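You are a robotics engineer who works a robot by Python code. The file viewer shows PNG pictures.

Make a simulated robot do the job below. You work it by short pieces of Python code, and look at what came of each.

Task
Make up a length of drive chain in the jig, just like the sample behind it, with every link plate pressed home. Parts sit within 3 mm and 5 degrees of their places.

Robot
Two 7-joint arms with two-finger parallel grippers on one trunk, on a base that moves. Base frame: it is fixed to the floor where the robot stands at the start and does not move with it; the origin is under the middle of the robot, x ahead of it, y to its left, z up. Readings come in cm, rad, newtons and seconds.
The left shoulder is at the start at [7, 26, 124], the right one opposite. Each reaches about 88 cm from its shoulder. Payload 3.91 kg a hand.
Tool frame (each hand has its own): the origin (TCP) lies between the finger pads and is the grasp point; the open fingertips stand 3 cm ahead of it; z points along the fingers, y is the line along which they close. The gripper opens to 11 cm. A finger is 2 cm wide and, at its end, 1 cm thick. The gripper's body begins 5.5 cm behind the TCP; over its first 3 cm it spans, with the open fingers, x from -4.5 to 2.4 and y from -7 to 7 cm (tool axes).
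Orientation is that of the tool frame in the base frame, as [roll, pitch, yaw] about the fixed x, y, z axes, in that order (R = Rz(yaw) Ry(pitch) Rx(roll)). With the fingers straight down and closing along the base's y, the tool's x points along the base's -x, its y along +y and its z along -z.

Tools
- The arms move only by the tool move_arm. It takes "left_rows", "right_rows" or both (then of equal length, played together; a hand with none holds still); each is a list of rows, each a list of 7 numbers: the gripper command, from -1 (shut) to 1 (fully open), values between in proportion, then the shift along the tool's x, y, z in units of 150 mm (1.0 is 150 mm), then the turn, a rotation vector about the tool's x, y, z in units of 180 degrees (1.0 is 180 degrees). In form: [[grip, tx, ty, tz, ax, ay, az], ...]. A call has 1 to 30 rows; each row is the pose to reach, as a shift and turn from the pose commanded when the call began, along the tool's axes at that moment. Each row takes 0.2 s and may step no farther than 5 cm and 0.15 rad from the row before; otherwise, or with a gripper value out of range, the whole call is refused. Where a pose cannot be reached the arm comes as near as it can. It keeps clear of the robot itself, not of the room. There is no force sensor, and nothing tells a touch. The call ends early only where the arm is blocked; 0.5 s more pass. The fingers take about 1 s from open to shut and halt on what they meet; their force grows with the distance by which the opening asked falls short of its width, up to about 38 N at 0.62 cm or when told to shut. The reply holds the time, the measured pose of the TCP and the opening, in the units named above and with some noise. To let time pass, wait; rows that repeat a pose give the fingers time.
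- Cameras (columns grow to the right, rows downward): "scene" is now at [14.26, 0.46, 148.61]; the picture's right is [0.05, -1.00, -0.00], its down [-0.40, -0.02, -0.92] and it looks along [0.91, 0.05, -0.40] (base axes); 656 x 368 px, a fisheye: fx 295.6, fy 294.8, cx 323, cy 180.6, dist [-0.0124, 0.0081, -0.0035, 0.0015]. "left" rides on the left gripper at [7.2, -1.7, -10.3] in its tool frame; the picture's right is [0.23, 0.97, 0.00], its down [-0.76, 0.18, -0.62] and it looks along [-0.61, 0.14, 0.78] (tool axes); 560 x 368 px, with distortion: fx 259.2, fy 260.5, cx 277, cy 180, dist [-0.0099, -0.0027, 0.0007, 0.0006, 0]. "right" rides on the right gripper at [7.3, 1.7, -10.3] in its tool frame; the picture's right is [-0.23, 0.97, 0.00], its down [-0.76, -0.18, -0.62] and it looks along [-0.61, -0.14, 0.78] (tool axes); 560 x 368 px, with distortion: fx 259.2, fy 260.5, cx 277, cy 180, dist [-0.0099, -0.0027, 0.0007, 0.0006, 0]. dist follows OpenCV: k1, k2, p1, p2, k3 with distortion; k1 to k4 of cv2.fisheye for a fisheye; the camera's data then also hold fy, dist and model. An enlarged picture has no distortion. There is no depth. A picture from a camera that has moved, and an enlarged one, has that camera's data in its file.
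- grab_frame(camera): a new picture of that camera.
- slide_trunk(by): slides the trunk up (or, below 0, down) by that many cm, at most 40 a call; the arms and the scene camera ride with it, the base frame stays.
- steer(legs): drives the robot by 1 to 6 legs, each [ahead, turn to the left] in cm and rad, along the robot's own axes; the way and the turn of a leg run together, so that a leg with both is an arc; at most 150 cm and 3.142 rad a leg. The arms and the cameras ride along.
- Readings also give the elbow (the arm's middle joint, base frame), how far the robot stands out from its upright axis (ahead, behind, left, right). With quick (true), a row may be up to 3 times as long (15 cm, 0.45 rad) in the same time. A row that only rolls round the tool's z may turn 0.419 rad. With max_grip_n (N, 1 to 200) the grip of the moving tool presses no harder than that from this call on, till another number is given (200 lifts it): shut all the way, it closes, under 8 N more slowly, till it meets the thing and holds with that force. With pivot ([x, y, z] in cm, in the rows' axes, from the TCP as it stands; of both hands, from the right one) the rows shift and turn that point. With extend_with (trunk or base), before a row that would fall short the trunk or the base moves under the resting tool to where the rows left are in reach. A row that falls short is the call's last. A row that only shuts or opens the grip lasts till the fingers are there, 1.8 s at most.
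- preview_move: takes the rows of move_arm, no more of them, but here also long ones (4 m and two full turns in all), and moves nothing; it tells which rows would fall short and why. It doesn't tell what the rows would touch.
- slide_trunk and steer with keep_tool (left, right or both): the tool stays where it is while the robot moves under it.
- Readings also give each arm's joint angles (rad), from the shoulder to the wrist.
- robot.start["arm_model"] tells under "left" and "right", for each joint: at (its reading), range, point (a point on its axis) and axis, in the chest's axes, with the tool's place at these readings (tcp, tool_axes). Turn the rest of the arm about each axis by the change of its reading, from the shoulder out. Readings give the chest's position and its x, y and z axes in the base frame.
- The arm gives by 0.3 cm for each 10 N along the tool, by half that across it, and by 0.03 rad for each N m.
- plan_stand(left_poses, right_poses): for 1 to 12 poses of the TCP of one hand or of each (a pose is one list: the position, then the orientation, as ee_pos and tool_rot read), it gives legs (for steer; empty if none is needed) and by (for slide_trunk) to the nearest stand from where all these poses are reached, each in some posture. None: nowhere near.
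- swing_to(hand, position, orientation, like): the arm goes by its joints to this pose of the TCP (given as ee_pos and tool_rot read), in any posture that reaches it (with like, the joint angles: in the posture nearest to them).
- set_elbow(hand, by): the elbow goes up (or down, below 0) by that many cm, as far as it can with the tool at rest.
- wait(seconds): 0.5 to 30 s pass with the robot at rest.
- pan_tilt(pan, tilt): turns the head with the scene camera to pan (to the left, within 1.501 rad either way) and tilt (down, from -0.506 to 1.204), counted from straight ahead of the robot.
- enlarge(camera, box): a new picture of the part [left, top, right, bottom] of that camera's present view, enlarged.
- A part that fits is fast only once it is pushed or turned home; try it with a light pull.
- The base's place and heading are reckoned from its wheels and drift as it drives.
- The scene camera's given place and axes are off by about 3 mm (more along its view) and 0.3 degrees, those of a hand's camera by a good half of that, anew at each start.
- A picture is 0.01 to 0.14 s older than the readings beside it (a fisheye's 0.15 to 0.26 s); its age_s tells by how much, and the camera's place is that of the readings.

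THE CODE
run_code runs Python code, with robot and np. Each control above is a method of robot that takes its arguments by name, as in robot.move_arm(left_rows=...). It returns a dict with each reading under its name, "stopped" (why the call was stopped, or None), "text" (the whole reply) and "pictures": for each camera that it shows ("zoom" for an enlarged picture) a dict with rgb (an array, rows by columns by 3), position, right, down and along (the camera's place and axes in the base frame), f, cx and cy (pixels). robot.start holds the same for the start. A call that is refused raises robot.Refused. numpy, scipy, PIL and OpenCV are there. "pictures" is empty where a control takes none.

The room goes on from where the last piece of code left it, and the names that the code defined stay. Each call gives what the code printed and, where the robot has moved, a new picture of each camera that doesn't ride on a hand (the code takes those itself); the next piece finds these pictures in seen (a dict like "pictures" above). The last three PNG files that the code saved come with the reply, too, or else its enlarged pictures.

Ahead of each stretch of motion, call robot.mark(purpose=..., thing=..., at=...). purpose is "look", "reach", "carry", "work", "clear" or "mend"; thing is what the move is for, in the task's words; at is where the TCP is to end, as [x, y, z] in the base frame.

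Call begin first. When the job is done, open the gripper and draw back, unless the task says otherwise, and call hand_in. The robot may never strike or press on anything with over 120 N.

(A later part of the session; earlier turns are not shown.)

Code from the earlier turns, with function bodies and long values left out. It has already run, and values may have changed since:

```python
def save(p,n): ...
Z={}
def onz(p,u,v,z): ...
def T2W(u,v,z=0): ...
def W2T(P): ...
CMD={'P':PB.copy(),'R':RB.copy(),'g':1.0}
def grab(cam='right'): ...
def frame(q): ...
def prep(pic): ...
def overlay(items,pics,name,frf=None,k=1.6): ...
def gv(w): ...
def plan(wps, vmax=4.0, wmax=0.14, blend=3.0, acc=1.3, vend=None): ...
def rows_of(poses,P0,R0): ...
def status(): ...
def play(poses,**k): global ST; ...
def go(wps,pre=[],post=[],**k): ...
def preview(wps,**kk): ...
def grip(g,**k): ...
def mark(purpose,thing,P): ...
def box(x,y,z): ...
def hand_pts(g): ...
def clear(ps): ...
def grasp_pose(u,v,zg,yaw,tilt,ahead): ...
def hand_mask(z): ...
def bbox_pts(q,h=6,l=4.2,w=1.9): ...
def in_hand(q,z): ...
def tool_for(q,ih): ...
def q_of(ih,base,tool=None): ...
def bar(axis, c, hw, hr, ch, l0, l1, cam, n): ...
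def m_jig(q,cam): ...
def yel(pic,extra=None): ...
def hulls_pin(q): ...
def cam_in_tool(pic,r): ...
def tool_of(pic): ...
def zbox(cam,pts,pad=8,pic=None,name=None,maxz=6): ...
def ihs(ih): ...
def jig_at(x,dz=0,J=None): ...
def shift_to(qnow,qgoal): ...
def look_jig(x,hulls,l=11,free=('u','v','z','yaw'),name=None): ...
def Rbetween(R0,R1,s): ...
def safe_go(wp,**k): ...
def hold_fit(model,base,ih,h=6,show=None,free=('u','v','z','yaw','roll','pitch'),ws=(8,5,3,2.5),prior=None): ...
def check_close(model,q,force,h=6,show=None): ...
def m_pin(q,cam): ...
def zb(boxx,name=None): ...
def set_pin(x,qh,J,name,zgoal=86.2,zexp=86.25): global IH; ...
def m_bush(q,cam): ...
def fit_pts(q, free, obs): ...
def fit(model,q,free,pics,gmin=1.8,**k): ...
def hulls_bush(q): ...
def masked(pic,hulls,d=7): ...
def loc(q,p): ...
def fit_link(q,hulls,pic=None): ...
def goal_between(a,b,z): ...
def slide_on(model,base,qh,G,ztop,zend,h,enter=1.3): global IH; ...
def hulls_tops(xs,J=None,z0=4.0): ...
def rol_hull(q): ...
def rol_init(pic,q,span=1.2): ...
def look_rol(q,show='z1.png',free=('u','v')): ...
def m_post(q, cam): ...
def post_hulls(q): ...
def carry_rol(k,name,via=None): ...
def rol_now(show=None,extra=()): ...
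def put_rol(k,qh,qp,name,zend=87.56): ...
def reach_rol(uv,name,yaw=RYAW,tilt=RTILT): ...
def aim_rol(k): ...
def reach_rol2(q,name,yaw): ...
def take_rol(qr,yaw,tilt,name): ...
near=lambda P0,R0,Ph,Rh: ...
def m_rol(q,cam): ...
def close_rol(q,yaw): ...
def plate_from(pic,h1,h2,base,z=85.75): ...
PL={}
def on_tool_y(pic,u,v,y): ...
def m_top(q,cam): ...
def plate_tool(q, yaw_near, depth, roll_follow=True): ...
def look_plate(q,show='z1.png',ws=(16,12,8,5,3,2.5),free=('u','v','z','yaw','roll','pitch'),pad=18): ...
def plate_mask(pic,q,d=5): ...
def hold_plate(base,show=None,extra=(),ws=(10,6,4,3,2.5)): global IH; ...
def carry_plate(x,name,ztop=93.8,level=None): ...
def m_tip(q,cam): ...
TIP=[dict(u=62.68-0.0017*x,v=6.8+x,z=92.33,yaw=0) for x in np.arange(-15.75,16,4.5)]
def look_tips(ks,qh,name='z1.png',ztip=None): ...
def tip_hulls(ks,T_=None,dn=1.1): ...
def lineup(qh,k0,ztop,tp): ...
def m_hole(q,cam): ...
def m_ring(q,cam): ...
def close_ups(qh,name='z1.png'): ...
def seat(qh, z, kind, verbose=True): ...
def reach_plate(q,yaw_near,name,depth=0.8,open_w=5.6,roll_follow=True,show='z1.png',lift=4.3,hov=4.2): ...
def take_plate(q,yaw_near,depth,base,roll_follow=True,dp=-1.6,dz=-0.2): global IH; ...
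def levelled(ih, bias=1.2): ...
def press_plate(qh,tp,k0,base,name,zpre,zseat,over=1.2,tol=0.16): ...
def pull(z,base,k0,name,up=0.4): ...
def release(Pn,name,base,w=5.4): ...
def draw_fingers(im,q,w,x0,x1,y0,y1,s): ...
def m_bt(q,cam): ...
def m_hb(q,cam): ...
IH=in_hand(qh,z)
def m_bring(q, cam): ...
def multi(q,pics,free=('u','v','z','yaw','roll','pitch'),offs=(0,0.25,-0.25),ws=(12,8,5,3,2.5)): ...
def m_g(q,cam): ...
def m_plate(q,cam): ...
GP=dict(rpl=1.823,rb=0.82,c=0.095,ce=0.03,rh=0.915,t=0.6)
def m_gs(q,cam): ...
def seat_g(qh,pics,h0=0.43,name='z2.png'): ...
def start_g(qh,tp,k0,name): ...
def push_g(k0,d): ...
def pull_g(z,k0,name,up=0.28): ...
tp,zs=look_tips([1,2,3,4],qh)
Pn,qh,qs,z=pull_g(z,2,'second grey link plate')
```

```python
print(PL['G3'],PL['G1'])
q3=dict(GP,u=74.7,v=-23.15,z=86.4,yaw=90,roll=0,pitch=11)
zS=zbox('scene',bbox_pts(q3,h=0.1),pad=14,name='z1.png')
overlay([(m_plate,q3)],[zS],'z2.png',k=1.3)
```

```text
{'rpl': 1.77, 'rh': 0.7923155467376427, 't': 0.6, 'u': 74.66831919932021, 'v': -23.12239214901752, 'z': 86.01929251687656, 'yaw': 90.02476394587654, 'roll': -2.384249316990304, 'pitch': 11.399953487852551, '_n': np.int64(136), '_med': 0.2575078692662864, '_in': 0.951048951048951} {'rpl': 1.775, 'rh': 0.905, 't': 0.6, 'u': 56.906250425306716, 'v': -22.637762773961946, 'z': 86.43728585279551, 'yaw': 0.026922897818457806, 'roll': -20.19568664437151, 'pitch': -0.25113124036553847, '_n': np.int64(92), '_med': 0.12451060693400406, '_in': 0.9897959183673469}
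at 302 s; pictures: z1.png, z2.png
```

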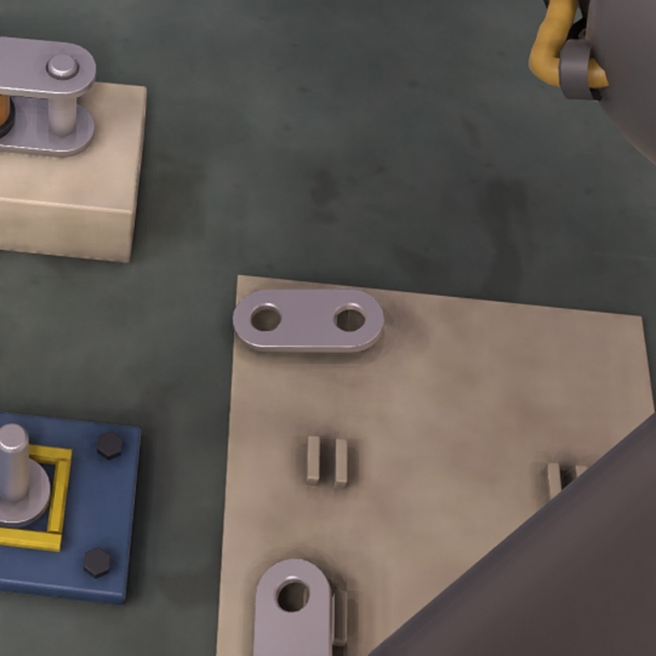

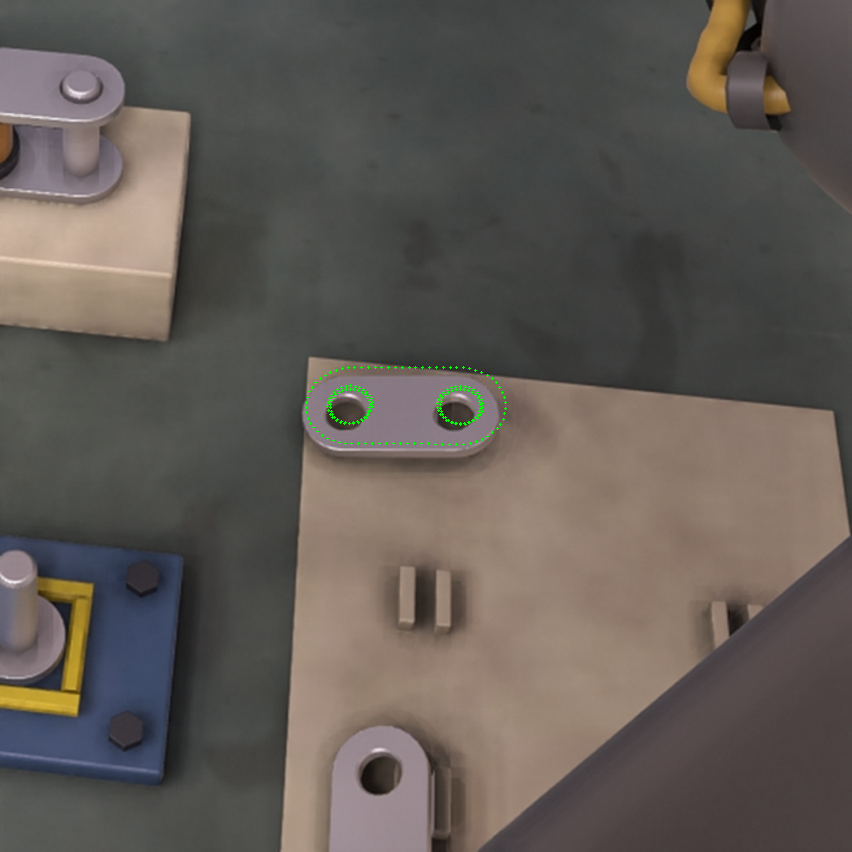

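```python
release(Pn,'second grey link plate',GP)
qG,z=reach_plate(q3,90,'third grey link plate',depth=0.8,open_w=5.2,hov=3.8,lift=4.3)
qG=multi(qG,[z]); overlay([(m_plate,qG)],[z],'z1.png',k=1.3)
```

```text
t 302.2 TCP(T) [62.65  2.49 94.26] dev(T) [ 0.03 -0.    0.06] rot dev mrad [-2.  0. -4.] grip 3.52 q [ 1.31  0.38 -1.89  1.56 -1.15 -0.24  1.93] chest z 141.01 stopped None
t 303.1 TCP(T) [62.6   2.47 94.33] dev(T) [-0.01 -0.02  0.13] rot dev mrad [ 0.  1. -4.] grip 5.45 q [ 1.31  0.38 -1.89  1.56 -1.15 -0.24  1.94] chest z 141.01 stopped None
14 rows: every row is in reach
max u 80.7  min z 89.0
13 rows: every row is in reach
t 306.2 TCP(T) [ 74.71 -21.99  92.14] dev(T) [0.01 0.05 0.05] rot dev mrad [ 2.  1. -3.] grip 5.25 q [ 1.3   0.89 -2.03  1.66 -1.11 -0.23  1.56] chest z 140.95 stopped None
{'u': 74.596, 'v': -22.905, 'z': 86.529, 'yaw': 89.878, 'roll': 0.491, 'pitch': 10.991} n 183 of 196 med 0.24 inl 0.89
{'u': 74.6, 'v': -22.9, 'z': 86.53, 'yaw': 89.88, 'roll': 0.49, 'pitch': 10.97} n 184 med 0.23 inl 0.89
at 306 s; pictures: scene, z2.png, z1.png
```

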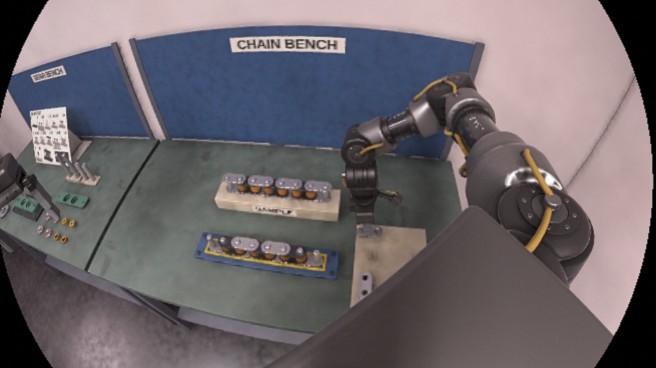

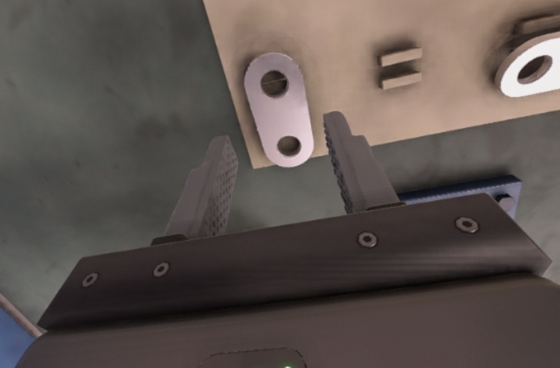

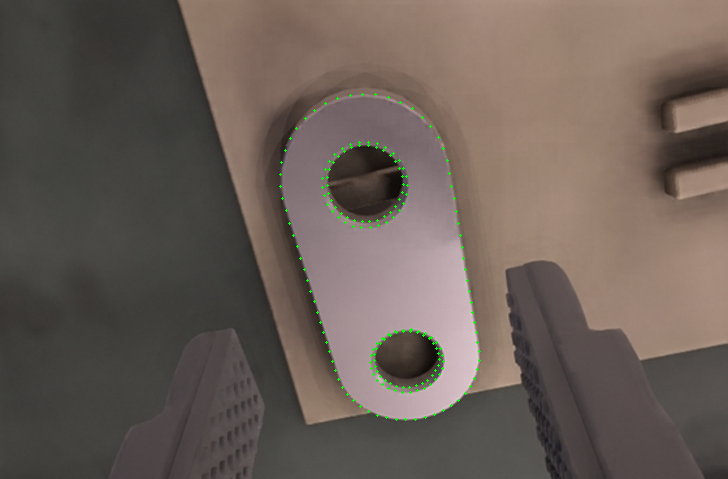

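```python
take_plate(qG,90,0.8,GP,dp=0,dz=0)
```

```text
TCP z 88.49
t 307.6 TCP(T) [ 74.59 -22.65  88.64] dev(T) [-0.03 -0.12  0.15] rot dev mrad [-2.  1.  3.] grip 5.25 q [ 1.22  0.85 -2.03  1.57 -1.04 -0.23  1.5 ] chest z 140.95 stopped None
{'u': 74.422, 'v': -22.902, 'z': 86.612, 'yaw': 90.126, 'roll': 0.407, 'pitch': 10.927} n 192 of 196 med 0.29 inl 0.83
t 308.3 TCP(T) [ 74.6  -22.63  88.62] dev(T) [-0.01 -0.11  0.13] rot dev mrad [-2.  3.  3.] grip 3.52 q [ 1.22  0.85 -2.03  1.56 -1.04 -0.23  1.5 ] chest z 140.95 stopped None
{'u': 74.598, 'v': -22.895, 'z': 86.684, 'yaw': 90.319, 'roll': 0.725, 'pitch': 11.19} n 165 of 168 med 0.22 inl 0.85
([0.04, 0.01, 2.08], [-179.9, -0.2, 179.8])
at 308 s; pictures: scene, z1.png
```

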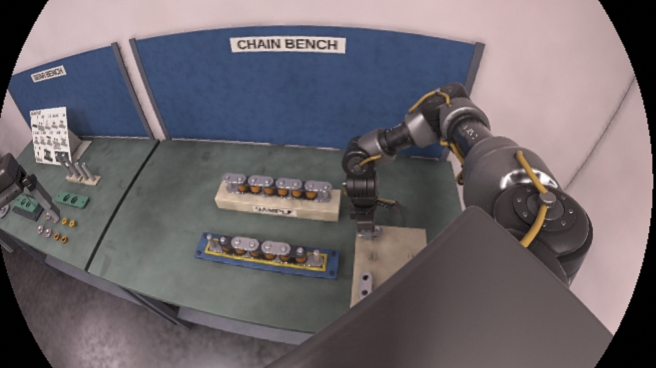

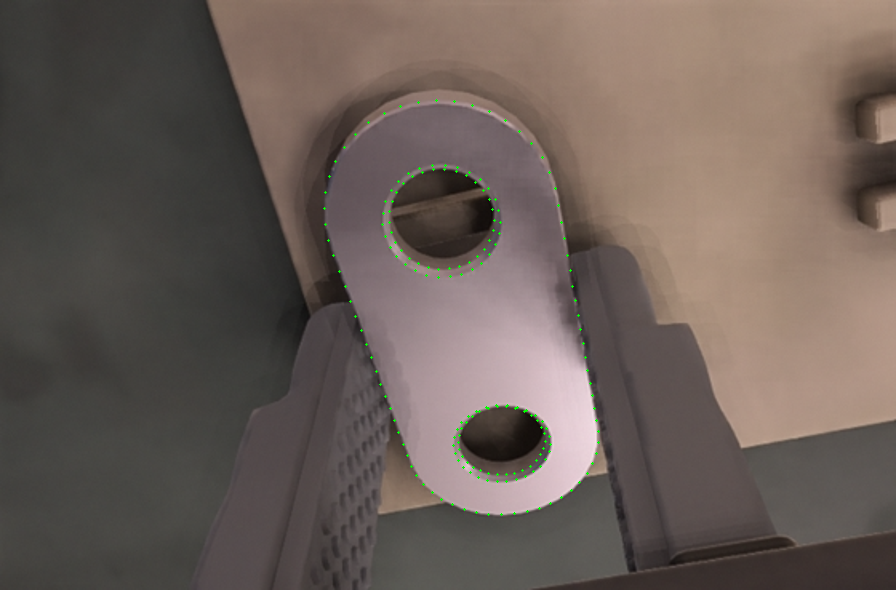

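```python
carry_plate(13.5,'third grey link plate',ztop=93.8,level=levelled(IH,0))
qh,z=hold_plate(GP,show='z2.png'); save(grab(),'z3.png')
tp,zs=look_tips([5,6,7],qh)
o,Rm=frame(qh); print('holes',W2T(o-2.25*Rm[:,0]).round(2),W2T(o+2.25*Rm[:,0]).round(2))
```

```text
[[74.6, -23.0, 87.3], [73.8, -22.4, 91.8], [67.9, -18.0, 93.7], [62.9, -12.9, 95.0], [62.7, -5.2, 95.0], [62.7, 2.6, 94.9], [62.7, 10.4, 94.9], [62.7, 17.5, 94.7], [62.7, 20.2, 93.8]]
max u 80.7  min z 86.2
18 rows: every row is in reach
t 312.3 TCP(T) [62.65 20.25 95.99] dev(T) [-0.02 -0.04  0.11] rot dev mrad [-2.  3.  1.] grip 3.54 q [ 1.32 -0.21 -2.01  0.5  -1.16  0.21  1.58] chest z 141.18 stopped None
{'u': 62.608, 'v': 20.39, 'z': 93.929, 'yaw': 89.928, 'roll': -0.712, 'pitch': 0.182} n 161 of 168 med 0.18 inl 0.91
  in hand ([0.05, 0.02, 2.08], [179.3, -0.2, 179.8])
5 {'u': 62.687, 'v': 13.636} n 27 of 47 med 0.89 inl 0.59
6 {'u': 62.674, 'v': 18.039} n 22 of 26 med 0.80 inl 0.58
7 {'u': 62.772, 'v': 22.406} n 6 of 6 med 0.43 inl 0.62
holes [62.61 18.14 93.94] [62.61 22.64 93.92]
at 312 s; pictures: scene, z2.png, z3.png, z1.png
```

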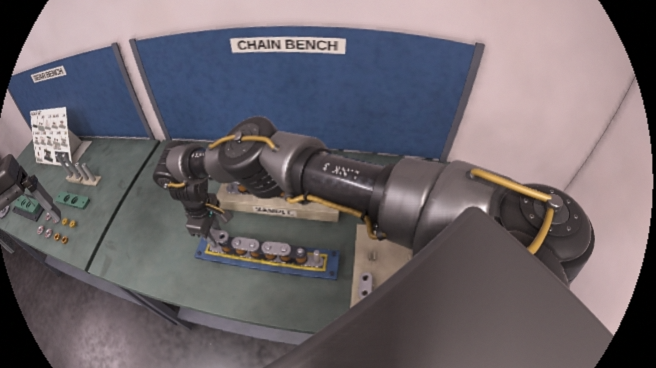

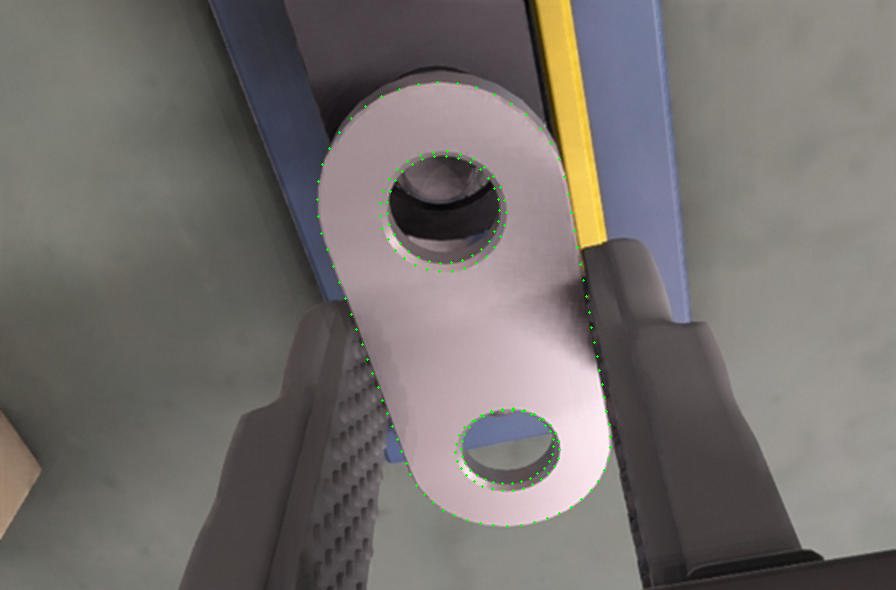

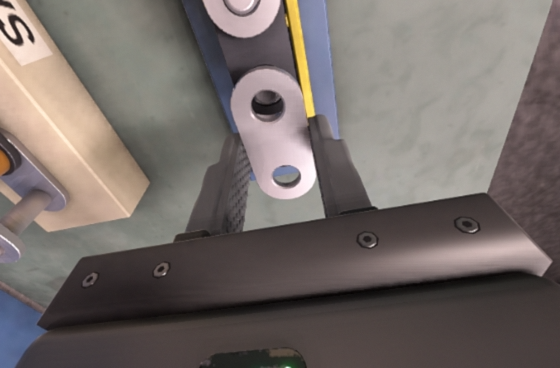

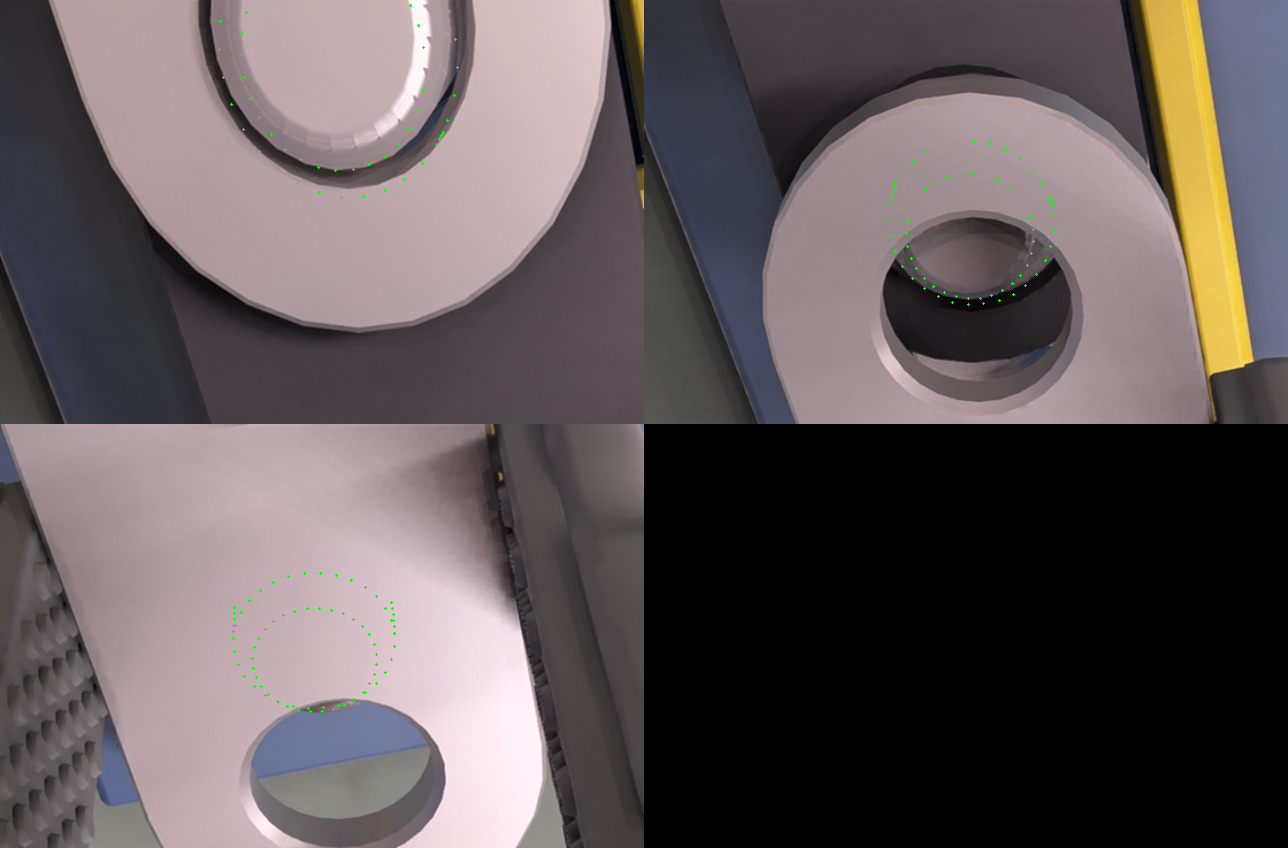

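```python
print(TIP[6],TIP[7])
tq={6:dict(TIP[6],u=62.67,v=17.98),7:dict(TIP[7],u=62.68,v=22.48)}
Pp,Rp=lineup(qh,6,93.1,tq)
go([(Pp,Rp,None)],vmax=0.6,acc=0.3)
qh,z=hold_plate(GP,ws=(8,5,3,2.5)); zs=close_ups(qh,'z3.png')
for k in(6,7): TIP[k].update(u=tq[k]['u'],v=tq[k]['v'])
tp,zs2=look_tips([6,7],qh)
o,Rm=frame(qh); print('holes',W2T(o-2.25*Rm[:,0]).round(2),W2T(o+2.25*Rm[:,0]).round(2))
```

```text
{'u': 62.64897591564943, 'v': 18.060424936059896, 'z': 92.3, 'yaw': 0} {'u': 62.66897198185789, 'v': 22.517911926115428, 'z': 92.3, 'yaw': 0}
{'u': np.float64(62.675), 'v': np.float64(20.23), 'z': 93.1, 'yaw': np.float64(89.873)}
t 313.3 TCP(T) [62.81 20.09 95.18] dev(T) [ 0.07 -0.04  0.13] rot dev mrad [-2.  3.  2.] grip 3.54 q [ 1.31 -0.22 -2.03  0.47 -1.15  0.23  1.57] chest z 141.12 stopped None
{'u': 62.94, 'v': 20.12, 'z': 93.203, 'yaw': 89.899, 'roll': -0.394, 'pitch': 0.322} n 162 of 168 med 0.21 inl 0.90
  in hand ([0.06, 0.02, 2.07], [179.5, -0.3, 179.8])
6 {'u': 62.756, 'v': 18.103} n 29 of 41 med 0.78 inl 0.68
7 {'u': 62.877, 'v': 22.598} n 33 of 33 med 0.99 inl 0.51
holes [62.94 17.87 93.22] [62.94 22.37 93.19]
at 313 s; pictures: scene, z3.png, z1.png
```

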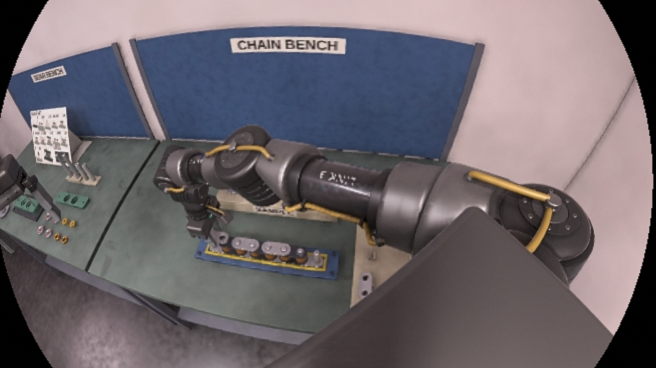

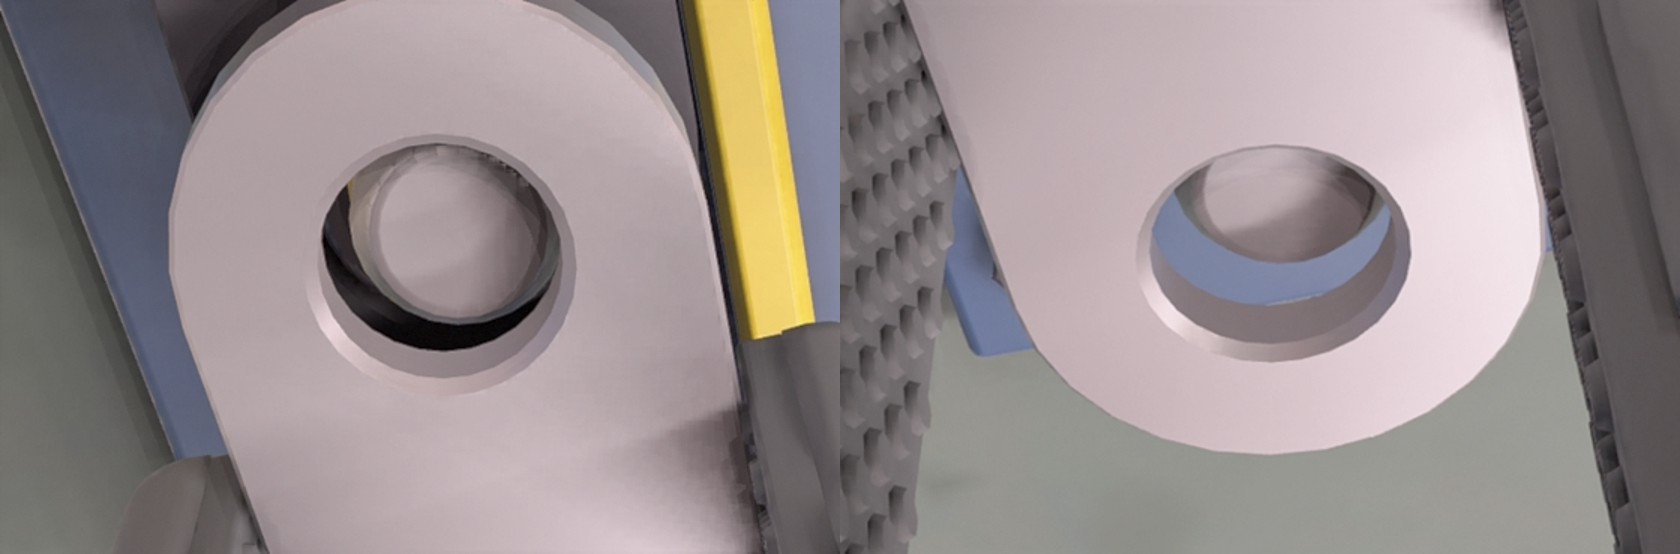

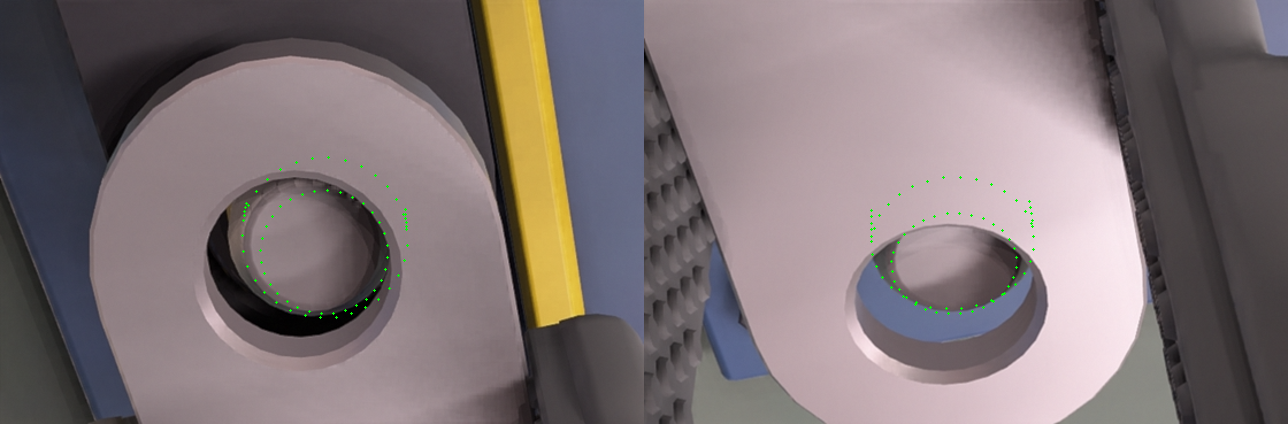

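```python
def tips_multi(ks,zs_,qh,c0):
    out={}
    for k,zz in zip(ks,zs_):
        zm=plate_mask(zz,qh); res=[]
        for du in(-0.15,-0.05,0.05,0.15):
            for dv in(-0.15,0,0.15):
                r=fit(m_tip,dict(TIP[k],u=c0[k][0]+du,v=c0[k][1]+dv),['u','v'],[zm],ws=(8,5,3),verbose=False); res.append(r)
        res.sort(key=lambda r:-r['_in']*r['_n']+r['_med']*5)
        print(k,[(round(r['u'],2),round(r['v'],2),int(r['_n']),round(r['_med'],2),round(r['_in'],2)) for r in res[:5]]); out[k]=res[0]
    overlay([(m_tip,q) for q in out.values()],zs_,'z1.png',k=1.4); return out
tp=tips_multi([6,7],zs2,qh,{6:(62.9,18.05),7:(62.88,22.55)})
```

```text
6 [(62.88, 18.05, 47, 0.61, 0.71), (62.92, 17.96, 37, 0.43, 0.69), (62.95, 18.07, 41, 0.84, 0.53), (62.87, 17.95, 36, 0.81, 0.61), (63.03, 17.94, 41, 0.97, 0.51)]
7 [(62.84, 22.56, 30, 0.43, 0.69), (62.89, 22.57, 28, 0.56, 0.7), (62.83, 22.52, 21, 0.47, 0.74), (62.88, 22.6, 32, 0.98, 0.5), (62.87, 22.6, 32, 1.07, 0.5)]
at 313 s; pictures: z1.png
```

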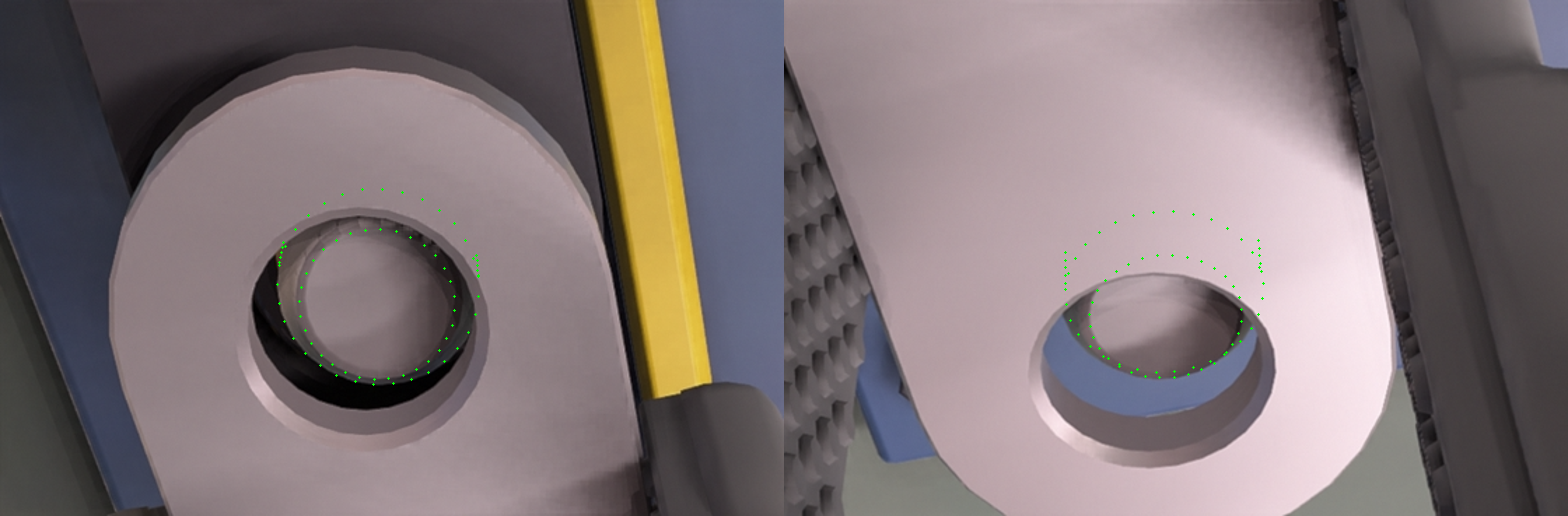

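```python
tp[7]['u']=62.86
Pp,Rp=lineup(qh,6,92.5,tp)
mark('work','press the third grey link plate home',Pp-[0,0,0.7])
go([(Pp+[0,0,0.45],Rp,None),(Pp,Rp,None)],vmax=0.4,acc=0.3,blend=0.15)
qh,z=hold_plate(GP,ws=(8,5,3,2.5)); zs=close_ups(qh,'z3.png'); print('give',(z['tool'][0][2]-CMD['P'][2]).round(2))
qs=seat_g(qh,zs+[z],-0.15)
```

```text
{'u': np.float64(62.871), 'v': np.float64(20.307), 'z': 92.5, 'yaw': np.float64(90.275)}
t 314.3 TCP(T) [62.77 20.23 94.38] dev(T) [ 0.11 -0.08  0.04] rot dev mrad [-2.  3. -5.] grip 3.54 q [ 1.29 -0.25 -2.11  0.43 -1.11  0.29  1.59] chest z 140.99 stopped None
{'u': 62.671, 'v': 20.262, 'z': 92.57, 'yaw': 89.94, 'roll': -0.29, 'pitch': 0.325} n 159 of 168 med 0.23 inl 0.92
  in hand ([0.06, 0.02, 2.06], [179.6, -0.3, 179.8])
give 0.29
  pins over plate: near -0.09 far -0.13 z 92.59 pitch 0.4 roll -0.6 inl 0.83
at 314 s; pictures: scene, z3.png, z2.png
```

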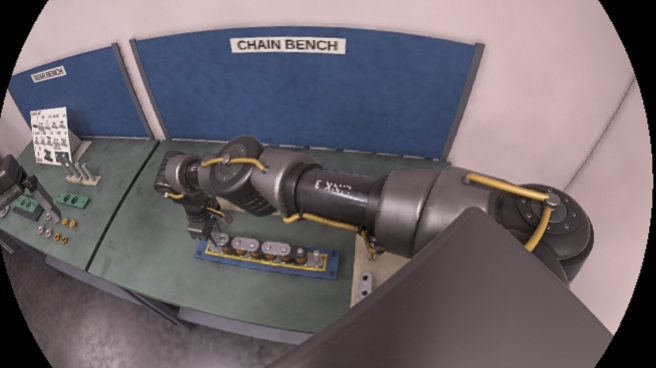

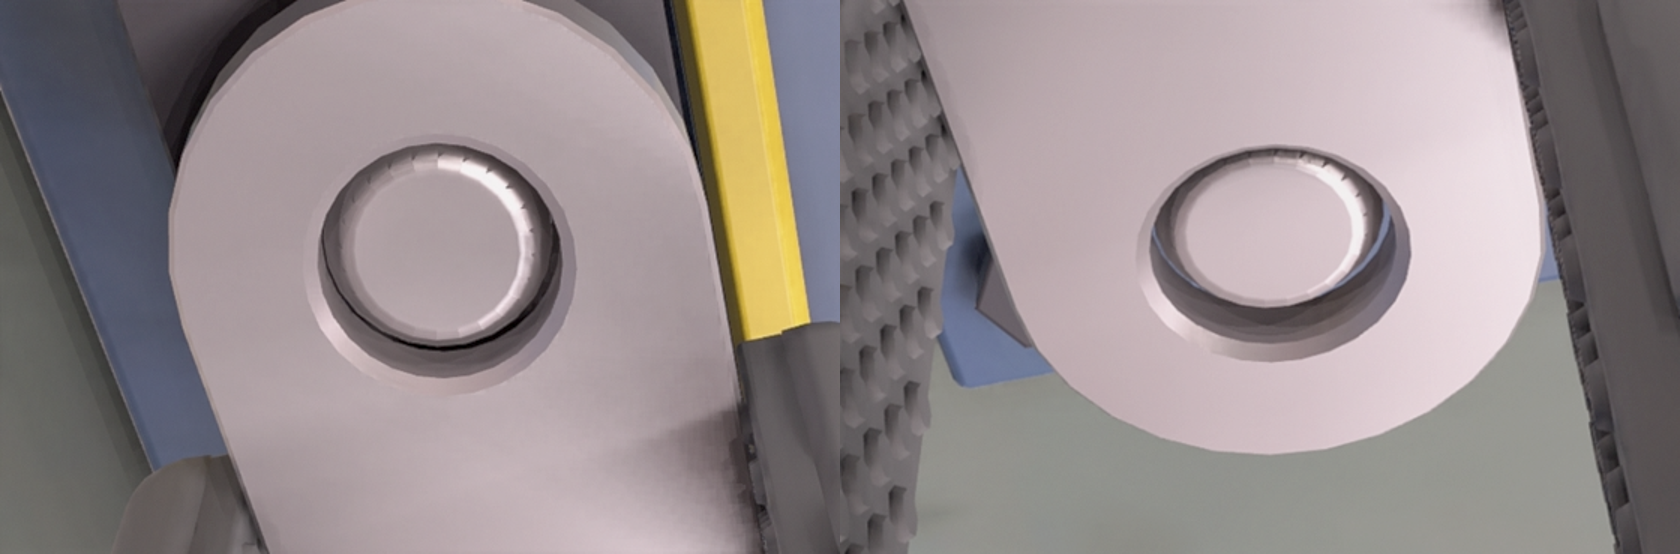

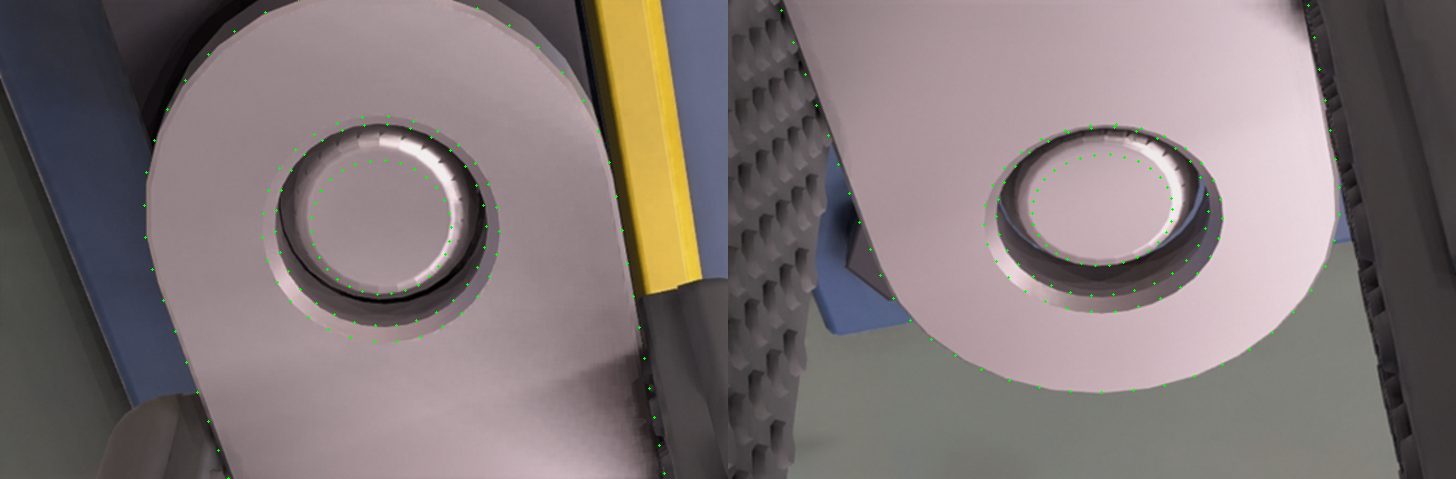

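```python
qh,qs,z=push_g(6,1.6)
```

```text
t 315.8 TCP(T) [62.71 20.16 93.81] dev(T) [ 0.05 -0.15  1.07] rot dev mrad [-2. -3. -3.] grip 3.53 q [ 1.28 -0.29 -2.28  0.37 -1.04  0.43  1.65] chest z 141.19 stopped None
{'u': 62.788, 'v': 20.24, 'z': 91.91, 'yaw': 89.965, 'roll': -0.186, 'pitch': 0.411} n 77 of 79 med 0.13 inl 0.95
  in hand ([0.06, 0.02, 2.03], [-179.9, -0.3, 179.8])
tool z 93.94 give 1.2
  pins over plate: near 0.43 far 0.42 z 91.92 pitch 0.3 roll 0.0 inl 0.76
at 316 s; pictures: scene, z1.png, z2.png
```

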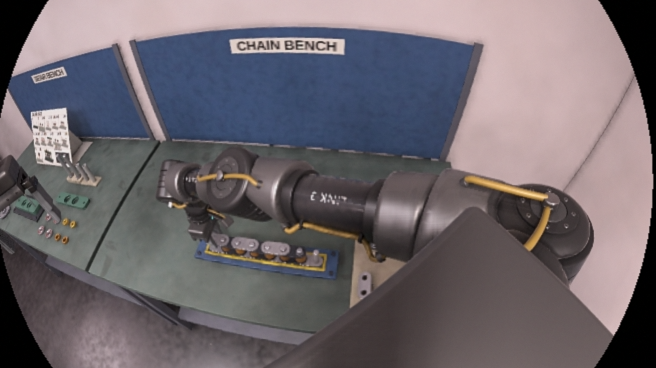

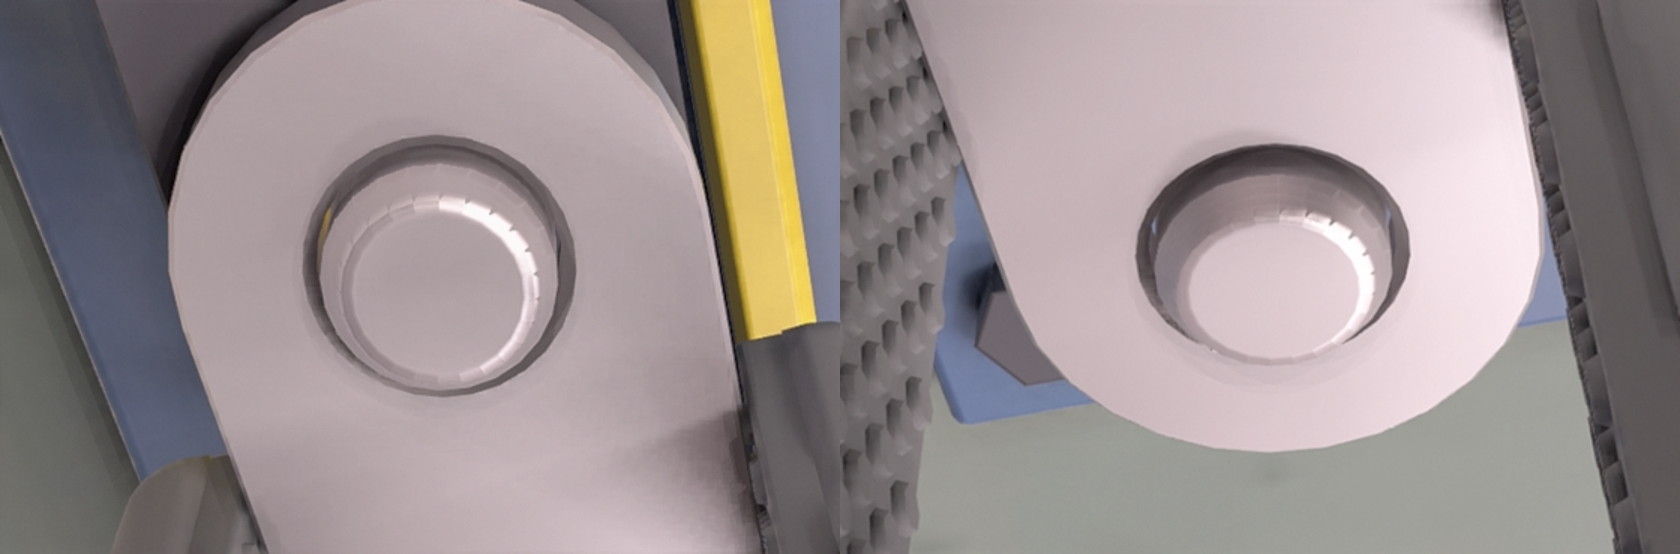

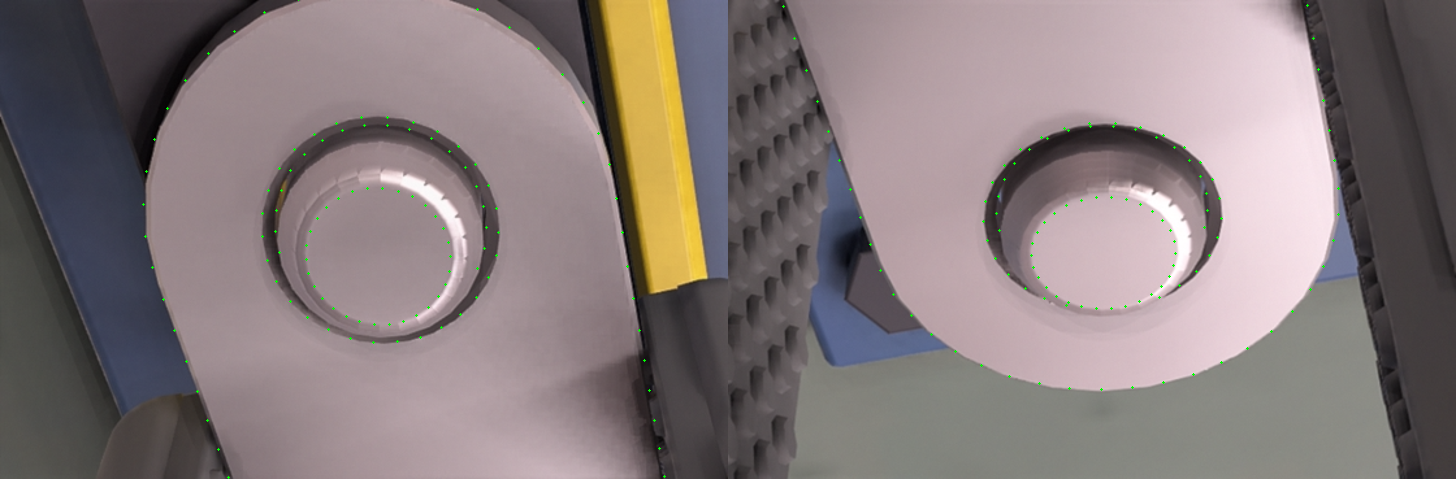

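```python
Pn,qh,qs,z=pull_g(z,6,'third grey link plate',up=0.25)
```

```text
t 316.9 TCP(T) [62.74 20.16 93.84] dev(T) [ 0.08 -0.15 -0.29] rot dev mrad [-4. -3.  1.] grip 3.52 q [ 1.29 -0.25 -2.18  0.45 -1.07  0.34  1.64] chest z 141.15 stopped None
{'u': 62.864, 'v': 20.345, 'z': 91.887, 'yaw': 90.249, 'roll': -0.005, 'pitch': 0.477} n 79 of 81 med 0.11 inl 0.94
  in hand ([0.07, 0.02, 2.02], [-179.9, -0.4, 179.8])
rose by 0.04
  pins over plate: near 0.43 far 0.43 z 91.89 pitch 0.3 roll 0.2 inl 0.76
at 317 s; pictures: scene, z1.png, z2.png
```

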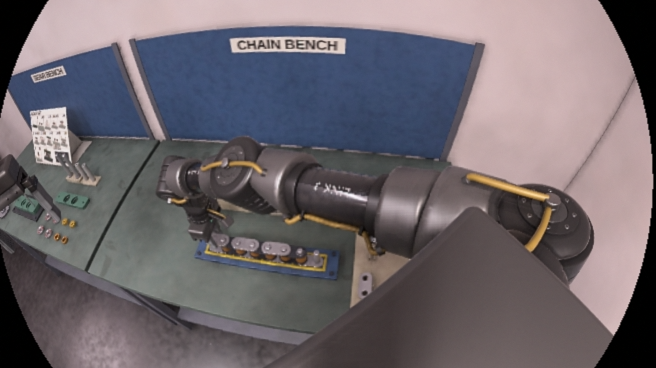

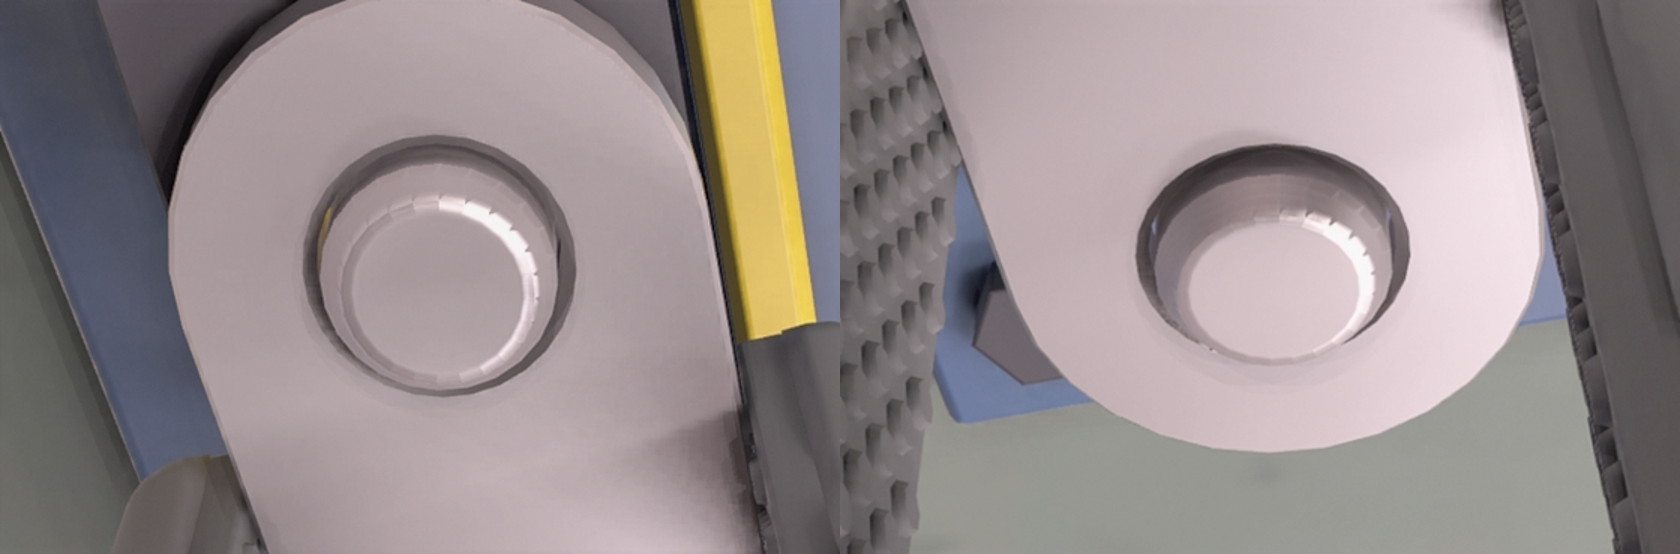

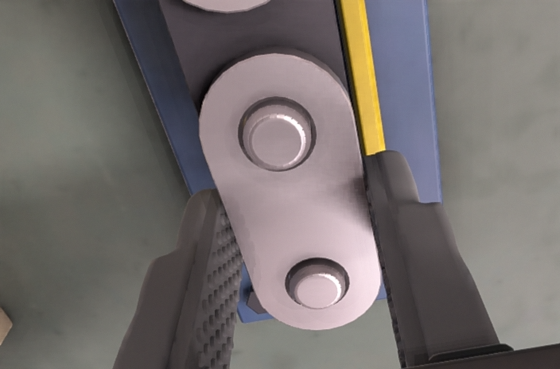

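```python
q1=dict(GP,u=56.9,v=-22.64,z=86.44,yaw=0,roll=-20.2,pitch=0)
zS=zbox('scene',bbox_pts(q1,h=0.1),pad=8,name='z1.png')
save(Z['hG1a'],'z2.png'); save(Z['hG1b'],'z3.png')
for n in('hG1a','hG1b'): print(W2T(Z[n]['position']).round(1), Z[n]['rgb'].shape, Z[n]['f'])
print(W2T(zS['position']))
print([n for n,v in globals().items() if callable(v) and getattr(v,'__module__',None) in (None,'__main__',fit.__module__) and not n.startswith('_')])
```

```text
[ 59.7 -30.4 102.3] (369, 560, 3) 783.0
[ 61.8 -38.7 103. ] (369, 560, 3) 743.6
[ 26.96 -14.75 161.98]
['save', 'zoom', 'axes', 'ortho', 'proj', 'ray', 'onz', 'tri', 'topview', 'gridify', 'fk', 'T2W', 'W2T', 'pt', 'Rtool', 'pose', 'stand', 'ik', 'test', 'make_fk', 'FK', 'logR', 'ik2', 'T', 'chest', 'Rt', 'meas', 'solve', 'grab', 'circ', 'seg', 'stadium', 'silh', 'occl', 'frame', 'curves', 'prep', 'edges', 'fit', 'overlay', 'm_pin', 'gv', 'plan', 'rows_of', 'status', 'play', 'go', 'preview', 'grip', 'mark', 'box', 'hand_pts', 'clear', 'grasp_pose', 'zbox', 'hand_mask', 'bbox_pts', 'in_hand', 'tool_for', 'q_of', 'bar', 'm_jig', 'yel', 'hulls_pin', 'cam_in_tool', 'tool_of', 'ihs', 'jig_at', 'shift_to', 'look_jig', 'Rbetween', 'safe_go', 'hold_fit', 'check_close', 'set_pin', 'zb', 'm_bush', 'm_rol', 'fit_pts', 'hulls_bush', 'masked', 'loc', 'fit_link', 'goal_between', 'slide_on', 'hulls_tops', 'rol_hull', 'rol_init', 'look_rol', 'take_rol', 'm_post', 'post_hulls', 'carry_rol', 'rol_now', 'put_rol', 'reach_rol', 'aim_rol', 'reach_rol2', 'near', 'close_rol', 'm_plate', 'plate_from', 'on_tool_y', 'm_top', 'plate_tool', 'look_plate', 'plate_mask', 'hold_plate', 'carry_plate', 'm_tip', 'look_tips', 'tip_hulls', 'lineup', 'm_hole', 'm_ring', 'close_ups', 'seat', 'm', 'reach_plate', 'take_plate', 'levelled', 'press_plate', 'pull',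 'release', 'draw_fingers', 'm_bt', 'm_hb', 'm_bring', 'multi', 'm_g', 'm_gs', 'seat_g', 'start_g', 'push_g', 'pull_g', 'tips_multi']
at 317 s; pictures: z1.png, z2.png, z3.png
```

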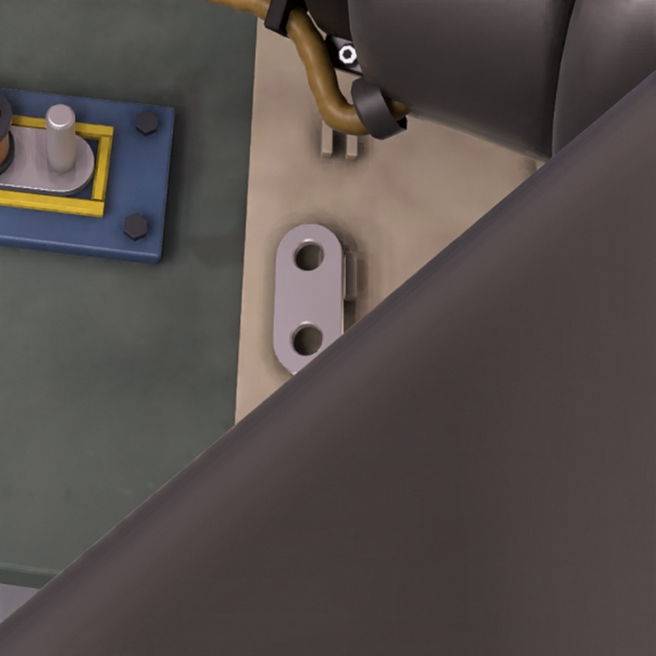

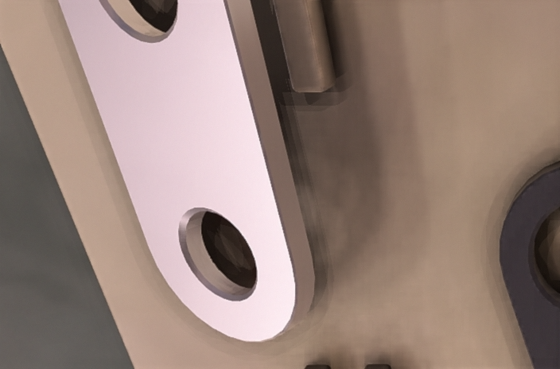

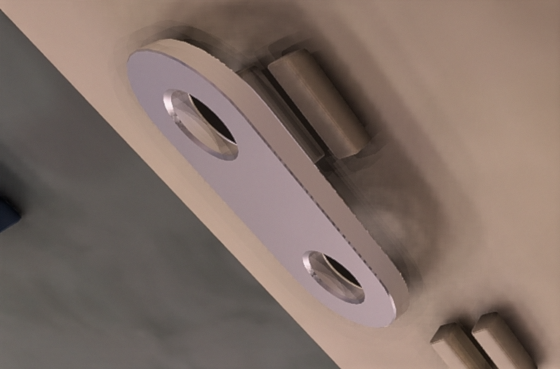

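```python
A,B=Z['hG1a'],Z['hG1b']
for zz in(86.1,86.25,86.4):
    print(zz,'A outer rib near end',[W2T(onz(A,*p,zz)).round(2).tolist() for p in[(296,91),(326,90)]],
      'B outer',[W2T(onz(B,*p,zz)).round(2).tolist() for p in[(269,67),(335,157)]],'B inner',[W2T(onz(B,*p,zz)).round(2).tolist() for p in[(238,73),(318,165)]])
```

```text
86.1 A outer rib near end [[57.46, -24.82, 86.1], [57.47, -25.36, 86.1]] B outer [[59.72, -24.74, 86.1], [57.45, -24.67, 86.1]] B inner [[59.81, -23.96, 86.1], [57.39, -24.12, 86.1]]
86.25 A outer rib near end [[57.48, -24.87, 86.25], [57.49, -25.41, 86.25]] B outer [[59.74, -24.86, 86.25], [57.49, -24.79, 86.25]] B inner [[59.83, -24.09, 86.25], [57.42, -24.25, 86.25]]
86.4 A outer rib near end [[57.5, -24.92, 86.4], [57.51, -25.46, 86.4]] B outer [[59.76, -24.99, 86.4], [57.52, -24.92, 86.4]] B inner [[59.84, -24.22, 86.4], [57.46, -24.38, 86.4]]
at 317 s; pictures: none, as the robot has not moved
```

```python
def lean_tool(q,alpha=12,xoff=0.65,d=0.35,ztip=2.9):
    # q has yaw near 180; tool follows only 'alpha' of its roll; fingertips end d under the low edge's top corner
    o,Rp=frame(q); _,Ra=frame(dict(q,roll=np.sign(q['roll'])*alpha)); Rm=Ra@np.diag([-1.,1,-1])
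    C=np.array([o+Rp@np.array([xoff,y,zz]) for y in(-1.8,1.8) for zz in(0,-0.6)])
    c=(C-o)@Rm; low=min((0,2),key=lambda i:C[i][2])
    t=np.array([c[:,0].mean(),(c[:,1].max()+c[:,1].min())/2,c[low,2]+d-ztip])
    return o+Rm@t,Rm
q1=dict(GP,u=56.9,v=-22.64,z=86.44,yaw=180,roll=20.2,pitch=0)
Pg,Rg=lean_tool(q1); print(W2T(Pg).round(2),W2T(Rg[:,2]).round(2))
for w in(4.6,3.6): print(w,[W2T(Pg+Rg@np.array([0,y,2.9])).round(2).tolist() for y in(-w/2-1,-w/2,w/2,w/2+1)])
release(Pn,'third grey link plate',GP)
P0,R0=CMD['P'],CMD['R']; Phv=Pg-3.8*Rg[:,2]
wp=[(P0+[0,0,4.3],R0,None),(np.r_[T2W(61.5,-10,0)[:2],P0[2]+4.2],Rbetween(R0,Rg,0.6),gv(4.7)),(Phv+[0,0,3.5]+T2W(0.5,3,0),Rbetween(R0,Rg,0.97),None),(Phv,Rg,None)]
print([W2T(P+2.9*Rm[:,2]).round(1).tolist() for P,Rm,g in plan(wp,blend=3)])
r=preview(wp+[(Pg,Rg,None)],blend=3)
```

```text
[ 56.25 -22.21  88.69] [-0.   -0.21 -0.98]
4.6 [[56.25, -19.58, 85.17], [56.25, -20.56, 85.38], [56.25, -25.06, 86.33], [56.25, -26.04, 86.54]]
3.6 [[56.25, -20.07, 85.27], [56.25, -21.05, 85.48], [56.25, -24.57, 86.23], [56.25, -25.55, 86.44]]
t 317.3 TCP(T) [62.73 20.15 93.82] dev(T) [ 0.07 -0.17 -0.01] rot dev mrad [-2. -3.  1.] grip 3.52 q [ 1.29 -0.26 -2.19  0.43 -1.07  0.35  1.63] chest z 141.23 stopped None
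t 318.2 TCP(T) [62.68 20.39 93.87] dev(T) [0.02 0.08 0.04] rot dev mrad [-2. -3.  3.] grip 5.44 q [ 1.29 -0.26 -2.2   0.42 -1.07  0.36  1.63] chest z 141.23 stopped None
[[62.7, 20.3, 91.8], [62.7, 20.3, 93.8], [62.6, 18.3, 95.2], [62.4, 14.3, 95.2], [62.2, 10.3, 95.2], [62.0, 6.3, 95.2], [61.9, 2.3, 95.2], [61.7, -1.6, 95.2], [61.6, -5.6, 95.2], [61.3, -9.4, 95.1], [60.5, -12.0, 94.8], [59.4, -14.1, 94.3], [58.3, -16.1, 93.8], [57.2, -18.1, 93.3], [56.6, -20.1, 91.8], [56.3, -21.5, 90.2], [56.3, -22.0, 89.6]]
18 rows: every row is in reach
at 318 s; pictures: scene
```

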